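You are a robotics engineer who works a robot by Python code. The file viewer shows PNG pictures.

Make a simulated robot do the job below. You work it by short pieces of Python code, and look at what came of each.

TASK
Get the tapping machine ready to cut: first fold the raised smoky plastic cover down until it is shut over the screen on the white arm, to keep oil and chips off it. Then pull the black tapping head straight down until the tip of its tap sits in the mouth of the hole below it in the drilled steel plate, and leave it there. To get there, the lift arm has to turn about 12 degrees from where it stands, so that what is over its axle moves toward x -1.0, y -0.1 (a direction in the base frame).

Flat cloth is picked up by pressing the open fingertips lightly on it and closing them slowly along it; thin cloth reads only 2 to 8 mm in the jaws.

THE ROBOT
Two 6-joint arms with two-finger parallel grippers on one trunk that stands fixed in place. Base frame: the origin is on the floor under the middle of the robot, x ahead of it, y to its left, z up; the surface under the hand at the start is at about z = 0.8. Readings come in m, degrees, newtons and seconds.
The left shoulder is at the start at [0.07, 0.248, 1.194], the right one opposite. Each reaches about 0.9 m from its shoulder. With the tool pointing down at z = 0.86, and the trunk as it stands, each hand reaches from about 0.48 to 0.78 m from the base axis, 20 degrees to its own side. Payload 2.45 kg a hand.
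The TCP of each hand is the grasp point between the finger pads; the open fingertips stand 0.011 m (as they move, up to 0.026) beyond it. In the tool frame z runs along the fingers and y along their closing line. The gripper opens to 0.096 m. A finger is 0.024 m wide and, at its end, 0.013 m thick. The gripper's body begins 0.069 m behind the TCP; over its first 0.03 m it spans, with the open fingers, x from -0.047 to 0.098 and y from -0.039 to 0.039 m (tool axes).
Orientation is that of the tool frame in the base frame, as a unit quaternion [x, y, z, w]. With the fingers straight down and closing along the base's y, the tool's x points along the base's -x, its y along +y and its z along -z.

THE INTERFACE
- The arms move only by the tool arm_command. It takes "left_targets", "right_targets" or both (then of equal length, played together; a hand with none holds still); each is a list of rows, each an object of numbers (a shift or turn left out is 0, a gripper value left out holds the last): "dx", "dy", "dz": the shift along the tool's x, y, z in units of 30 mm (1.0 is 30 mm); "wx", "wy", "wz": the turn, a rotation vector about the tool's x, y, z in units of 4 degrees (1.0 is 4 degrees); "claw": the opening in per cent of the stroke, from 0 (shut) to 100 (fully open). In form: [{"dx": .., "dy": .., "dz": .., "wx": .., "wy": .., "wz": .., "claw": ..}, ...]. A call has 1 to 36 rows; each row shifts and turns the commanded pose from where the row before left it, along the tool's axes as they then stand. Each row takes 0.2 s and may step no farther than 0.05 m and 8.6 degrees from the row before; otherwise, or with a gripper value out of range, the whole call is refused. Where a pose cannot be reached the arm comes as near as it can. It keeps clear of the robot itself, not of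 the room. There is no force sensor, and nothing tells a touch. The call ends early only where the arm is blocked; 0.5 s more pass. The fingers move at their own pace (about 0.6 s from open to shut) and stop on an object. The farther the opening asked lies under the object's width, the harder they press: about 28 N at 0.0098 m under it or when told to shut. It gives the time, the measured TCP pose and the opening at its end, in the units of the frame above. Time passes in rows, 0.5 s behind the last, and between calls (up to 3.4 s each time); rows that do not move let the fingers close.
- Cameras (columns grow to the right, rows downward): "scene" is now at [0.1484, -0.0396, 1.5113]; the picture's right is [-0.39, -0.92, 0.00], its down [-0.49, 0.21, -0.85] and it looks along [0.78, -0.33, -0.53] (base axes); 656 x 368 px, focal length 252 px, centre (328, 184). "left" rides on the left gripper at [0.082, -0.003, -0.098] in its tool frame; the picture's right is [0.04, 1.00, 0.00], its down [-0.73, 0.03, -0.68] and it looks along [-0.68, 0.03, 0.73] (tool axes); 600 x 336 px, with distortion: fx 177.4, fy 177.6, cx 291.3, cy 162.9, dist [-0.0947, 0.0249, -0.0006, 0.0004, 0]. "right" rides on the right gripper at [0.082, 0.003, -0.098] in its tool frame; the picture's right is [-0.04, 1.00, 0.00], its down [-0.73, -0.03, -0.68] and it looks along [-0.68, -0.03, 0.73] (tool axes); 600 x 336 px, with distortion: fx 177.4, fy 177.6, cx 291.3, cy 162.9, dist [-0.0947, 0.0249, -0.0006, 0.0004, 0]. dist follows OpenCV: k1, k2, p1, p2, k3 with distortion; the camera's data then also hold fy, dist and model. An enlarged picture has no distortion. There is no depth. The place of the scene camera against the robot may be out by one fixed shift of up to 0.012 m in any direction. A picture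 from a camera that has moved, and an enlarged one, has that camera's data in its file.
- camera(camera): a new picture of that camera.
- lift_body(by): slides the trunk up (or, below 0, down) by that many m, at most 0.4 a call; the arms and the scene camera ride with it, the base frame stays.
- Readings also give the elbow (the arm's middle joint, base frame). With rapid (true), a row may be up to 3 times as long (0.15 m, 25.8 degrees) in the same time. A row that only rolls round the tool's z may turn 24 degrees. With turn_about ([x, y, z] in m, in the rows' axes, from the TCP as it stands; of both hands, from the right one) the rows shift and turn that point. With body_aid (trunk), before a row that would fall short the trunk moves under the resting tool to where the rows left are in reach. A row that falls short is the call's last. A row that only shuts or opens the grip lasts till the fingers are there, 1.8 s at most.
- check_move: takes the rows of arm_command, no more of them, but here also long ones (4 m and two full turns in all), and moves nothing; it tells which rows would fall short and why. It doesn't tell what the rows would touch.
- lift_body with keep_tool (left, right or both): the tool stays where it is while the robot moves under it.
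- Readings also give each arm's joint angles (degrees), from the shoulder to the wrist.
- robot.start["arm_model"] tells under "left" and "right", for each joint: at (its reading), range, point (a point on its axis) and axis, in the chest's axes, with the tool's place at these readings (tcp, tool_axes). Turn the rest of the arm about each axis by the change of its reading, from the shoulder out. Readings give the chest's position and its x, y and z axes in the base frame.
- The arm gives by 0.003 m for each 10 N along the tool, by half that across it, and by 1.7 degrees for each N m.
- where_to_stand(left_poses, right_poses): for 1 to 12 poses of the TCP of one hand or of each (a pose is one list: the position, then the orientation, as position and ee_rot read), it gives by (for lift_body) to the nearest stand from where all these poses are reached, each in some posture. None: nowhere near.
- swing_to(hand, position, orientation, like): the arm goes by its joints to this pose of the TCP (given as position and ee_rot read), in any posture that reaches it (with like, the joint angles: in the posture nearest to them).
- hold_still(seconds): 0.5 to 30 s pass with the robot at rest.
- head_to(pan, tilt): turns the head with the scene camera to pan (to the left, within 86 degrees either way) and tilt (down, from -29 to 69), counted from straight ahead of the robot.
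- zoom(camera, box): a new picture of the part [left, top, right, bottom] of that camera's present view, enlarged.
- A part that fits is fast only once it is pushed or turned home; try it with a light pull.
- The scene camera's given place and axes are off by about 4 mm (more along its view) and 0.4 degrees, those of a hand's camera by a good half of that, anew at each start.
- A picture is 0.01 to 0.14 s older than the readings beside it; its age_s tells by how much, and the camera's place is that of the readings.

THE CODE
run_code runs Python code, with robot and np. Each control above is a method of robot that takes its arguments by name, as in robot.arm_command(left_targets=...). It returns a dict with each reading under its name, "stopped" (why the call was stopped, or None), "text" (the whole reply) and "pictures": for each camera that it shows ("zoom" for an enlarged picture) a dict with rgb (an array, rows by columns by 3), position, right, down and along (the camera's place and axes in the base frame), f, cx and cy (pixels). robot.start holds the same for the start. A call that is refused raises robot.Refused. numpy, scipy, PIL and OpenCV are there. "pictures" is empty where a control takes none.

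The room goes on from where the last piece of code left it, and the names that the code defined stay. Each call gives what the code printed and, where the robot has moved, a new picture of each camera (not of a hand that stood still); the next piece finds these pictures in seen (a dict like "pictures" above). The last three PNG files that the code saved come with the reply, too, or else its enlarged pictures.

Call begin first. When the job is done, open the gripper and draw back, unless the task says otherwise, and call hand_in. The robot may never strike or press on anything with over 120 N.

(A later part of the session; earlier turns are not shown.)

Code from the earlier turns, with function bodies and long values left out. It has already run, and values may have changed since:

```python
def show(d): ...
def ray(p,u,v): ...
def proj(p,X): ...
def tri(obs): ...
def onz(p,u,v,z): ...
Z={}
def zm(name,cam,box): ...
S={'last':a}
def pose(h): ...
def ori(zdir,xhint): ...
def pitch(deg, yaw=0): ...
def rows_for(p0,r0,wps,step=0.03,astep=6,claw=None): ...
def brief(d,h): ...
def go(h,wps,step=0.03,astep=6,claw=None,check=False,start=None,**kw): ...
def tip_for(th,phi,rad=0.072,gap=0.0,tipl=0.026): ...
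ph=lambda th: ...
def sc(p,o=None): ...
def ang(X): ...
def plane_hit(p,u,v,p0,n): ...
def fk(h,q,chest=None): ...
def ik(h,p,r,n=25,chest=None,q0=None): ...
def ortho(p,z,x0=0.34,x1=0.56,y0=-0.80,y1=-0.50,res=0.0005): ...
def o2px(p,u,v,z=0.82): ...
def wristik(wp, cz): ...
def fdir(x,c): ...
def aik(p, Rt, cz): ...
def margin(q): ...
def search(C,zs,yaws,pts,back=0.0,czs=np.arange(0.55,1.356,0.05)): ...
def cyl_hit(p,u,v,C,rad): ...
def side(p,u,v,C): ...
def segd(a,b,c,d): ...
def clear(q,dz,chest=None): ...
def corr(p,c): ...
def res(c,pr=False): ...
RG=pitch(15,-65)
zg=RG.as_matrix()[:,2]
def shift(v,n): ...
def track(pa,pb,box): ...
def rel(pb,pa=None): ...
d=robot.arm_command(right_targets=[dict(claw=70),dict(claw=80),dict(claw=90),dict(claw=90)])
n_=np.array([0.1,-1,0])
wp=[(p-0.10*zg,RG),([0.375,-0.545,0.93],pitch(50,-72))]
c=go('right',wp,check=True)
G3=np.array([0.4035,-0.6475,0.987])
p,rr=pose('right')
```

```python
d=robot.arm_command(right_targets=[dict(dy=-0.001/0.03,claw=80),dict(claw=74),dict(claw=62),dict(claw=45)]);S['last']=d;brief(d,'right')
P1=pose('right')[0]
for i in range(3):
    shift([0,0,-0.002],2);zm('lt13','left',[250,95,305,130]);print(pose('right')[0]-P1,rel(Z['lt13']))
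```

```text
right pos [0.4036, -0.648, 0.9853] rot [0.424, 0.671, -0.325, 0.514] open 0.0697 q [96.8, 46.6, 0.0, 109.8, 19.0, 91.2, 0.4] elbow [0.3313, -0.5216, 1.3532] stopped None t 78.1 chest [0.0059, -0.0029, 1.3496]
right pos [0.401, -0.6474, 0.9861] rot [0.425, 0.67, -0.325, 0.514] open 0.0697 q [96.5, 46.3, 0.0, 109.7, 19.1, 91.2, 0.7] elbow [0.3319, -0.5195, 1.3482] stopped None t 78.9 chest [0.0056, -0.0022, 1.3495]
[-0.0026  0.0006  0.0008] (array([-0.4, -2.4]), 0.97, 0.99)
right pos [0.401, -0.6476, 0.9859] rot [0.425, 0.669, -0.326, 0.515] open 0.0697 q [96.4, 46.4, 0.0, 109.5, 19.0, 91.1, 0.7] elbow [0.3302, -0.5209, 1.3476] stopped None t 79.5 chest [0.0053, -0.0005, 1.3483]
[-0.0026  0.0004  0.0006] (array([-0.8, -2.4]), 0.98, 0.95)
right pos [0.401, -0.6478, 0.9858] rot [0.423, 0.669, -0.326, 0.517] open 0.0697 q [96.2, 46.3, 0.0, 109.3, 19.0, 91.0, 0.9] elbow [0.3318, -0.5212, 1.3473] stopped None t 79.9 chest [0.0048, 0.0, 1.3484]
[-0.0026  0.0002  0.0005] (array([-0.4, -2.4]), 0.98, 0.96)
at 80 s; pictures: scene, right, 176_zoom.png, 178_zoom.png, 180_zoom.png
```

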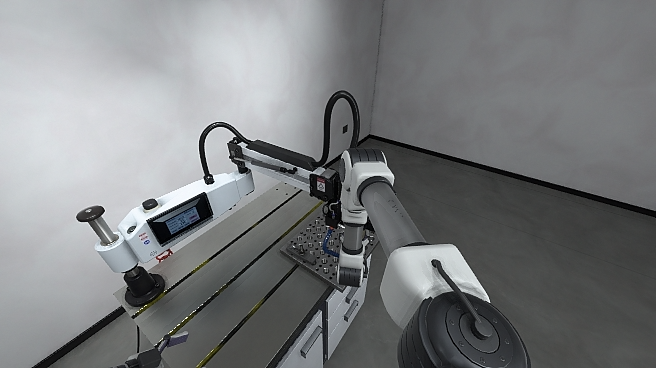

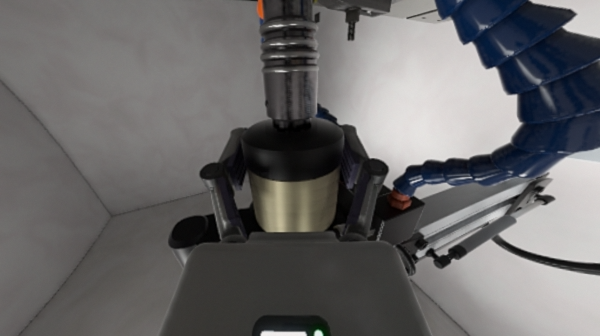

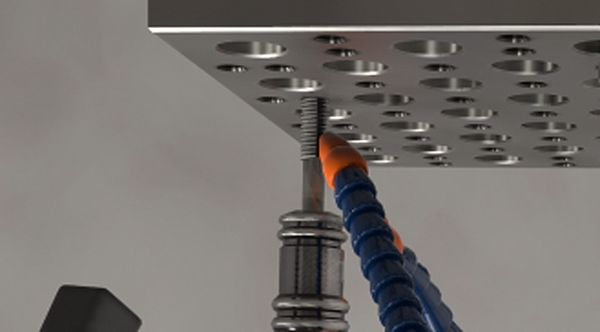

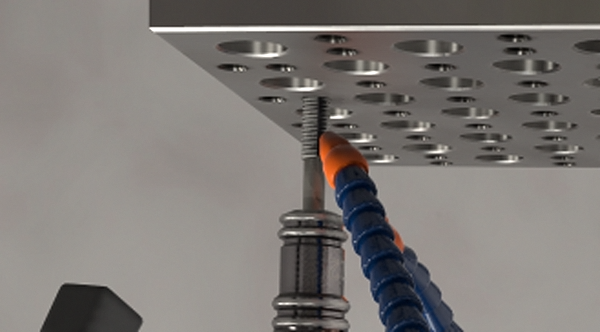

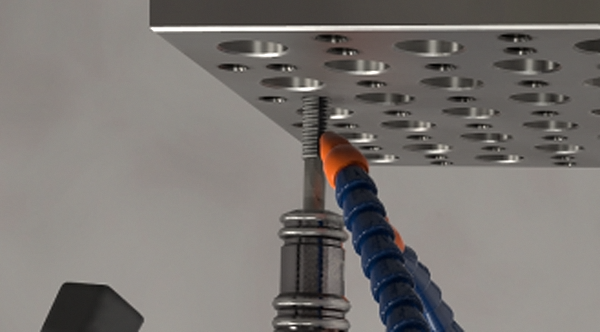

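```python
shift([0,0,0.003],2)
d=robot.arm_command(right_targets=[dict(claw=70),dict(claw=80),dict(claw=90),dict(claw=90)]);S['last']=d;brief(d,'right')
p,rr=pose('right')
go('right',[(p-0.10*zg,RG)],step=0.015)
go('right',[([0.385,-0.50,0.96],pitch(50,-74))],step=0.02,claw=100)
uv=proj(robot.camera(camera='right')['pictures']['right'],[0.404,-0.65,0.84])[0]
zm('c2','right',[int(uv[0]-40),int(uv[1]-26),int(uv[0]+40),int(uv[1]+22)])
zm('lt14','left',[250,95,305,130]);print(rel(Z['lt14']))
```

```text
right pos [0.401, -0.6479, 0.9856] rot [0.424, 0.669, -0.326, 0.517] open 0.0697 q [96.2, 46.2, 0.0, 109.3, 19.0, 91.1, 0.9] elbow [0.3318, -0.5212, 1.3473] stopped None t 80.4 chest [0.005, -0.0004, 1.3482]
right pos [0.4024, -0.6493, 0.9825] rot [0.427, 0.67, -0.326, 0.512] open 0.0866 q [96.3, 46.3, 0.0, 109.5, 19.2, 90.7, 0.8] elbow [0.3348, -0.5198, 1.3475] stopped None t 82.0 chest [0.0052, -0.0028, 1.3485]
right pos [0.3612, -0.5591, 1.0076] rot [0.429, 0.668, -0.328, 0.512] open 0.0866 q [94.9, 35.3, 0.0, 125.6, 30.6, 104.0, 13.7] elbow [0.3783, -0.4641, 1.3442] stopped None t 84.0 chest [0.0054, -0.0029, 1.3485]
  err [-0.0004  0.0027 -0.0008] [ 0.1188 -0.0138 -0.3706]
right pos [0.3843, -0.4995, 0.9603] rot [0.562, 0.751, -0.208, 0.277] open 0.0953 q [108.6, 33.1, 0.0, 125.2, 39.5, 61.9, 6.6] elbow [0.3788, -0.4527, 1.4224] stopped None t 85.6 chest [0.0055, -0.0029, 1.3485]
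  err [-0.0007  0.0005  0.0003] [-0.5337 -0.0911  0.3601]
(array([-0.8, -2.8]), 0.97, 0.78)
at 86 s; pictures: scene, right, 187_zoom.png, 188_zoom.png
```

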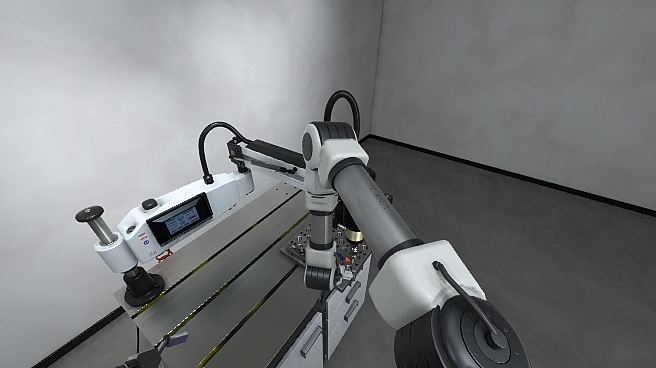

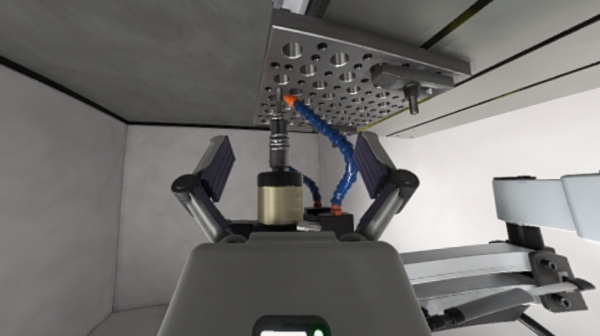

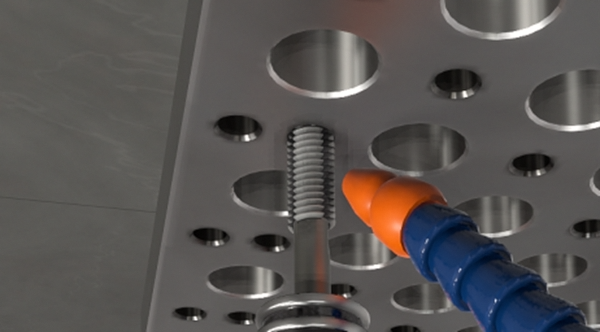

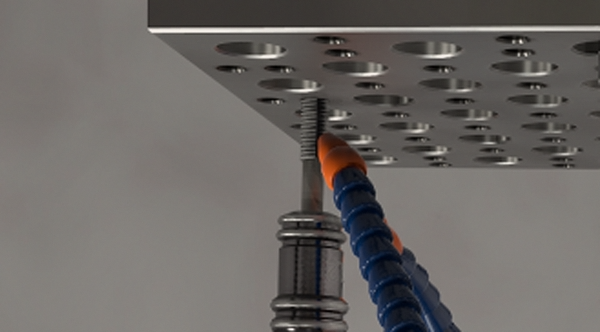

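```python
wp=[([0.47,-0.37,1.05],pitch(45,-55))]
c=go('right',wp,check=True)
if 'every row' in c['text']: go('right',wp)
S['last']=robot.hold_still(seconds=10)
zm('lt15','left',[250,95,305,130]);print(rel(Z['lt15']))
zm('lc2','left',[440,150,600,290]); zm('sf','scene',[130,180,240,260])
```

```text
every row is in reach
right pos [0.4709, -0.3717, 1.0509] rot [0.43, 0.819, -0.175, 0.338] open 0.0953 q [120.4, 0.9, 0.0, 131.1, 47.1, 52.0, 11.2] elbow [0.4125, -0.2506, 1.5117] stopped None t 87.5 chest [0.0059, -0.0024, 1.3485]
  err [ 0.0009 -0.0017  0.0009] [ 0.3528 -0.0356 -0.3062]
(array([-0.8, -2.4]), 0.97, 0.76)
at 98 s; pictures: scene, right, 193_zoom.png, 194_zoom.png, 195_zoom.png
```

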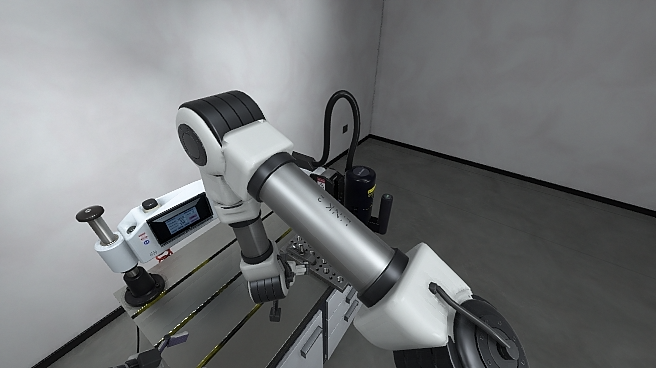

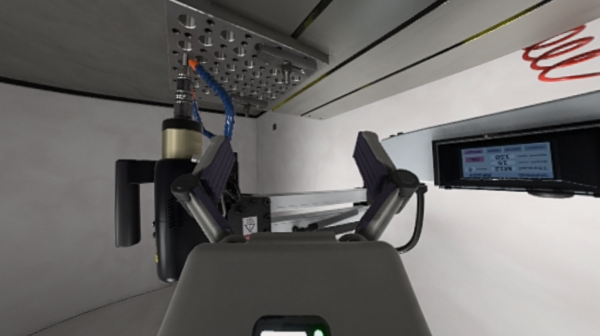

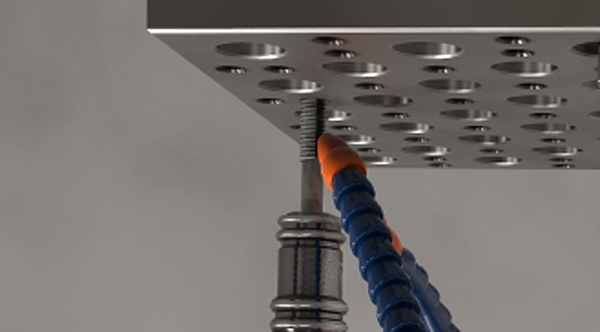

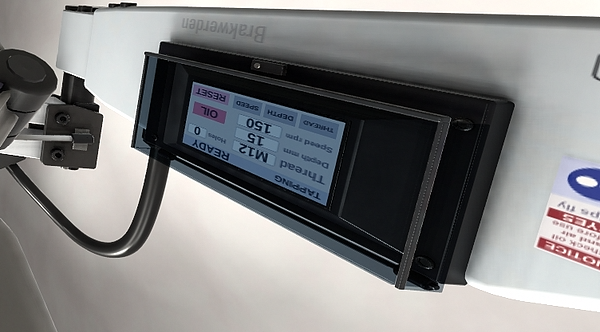

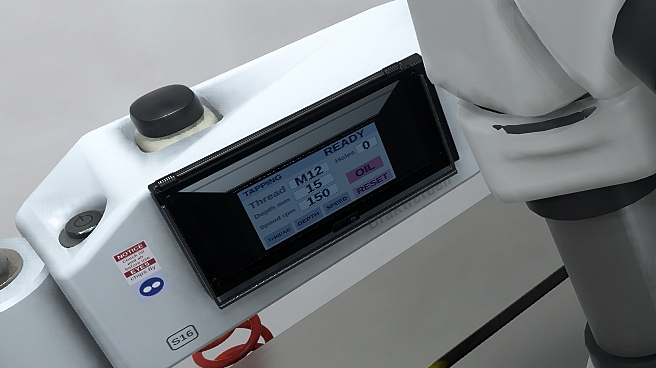

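Request:
hand_in()

```text
Handed in.
```

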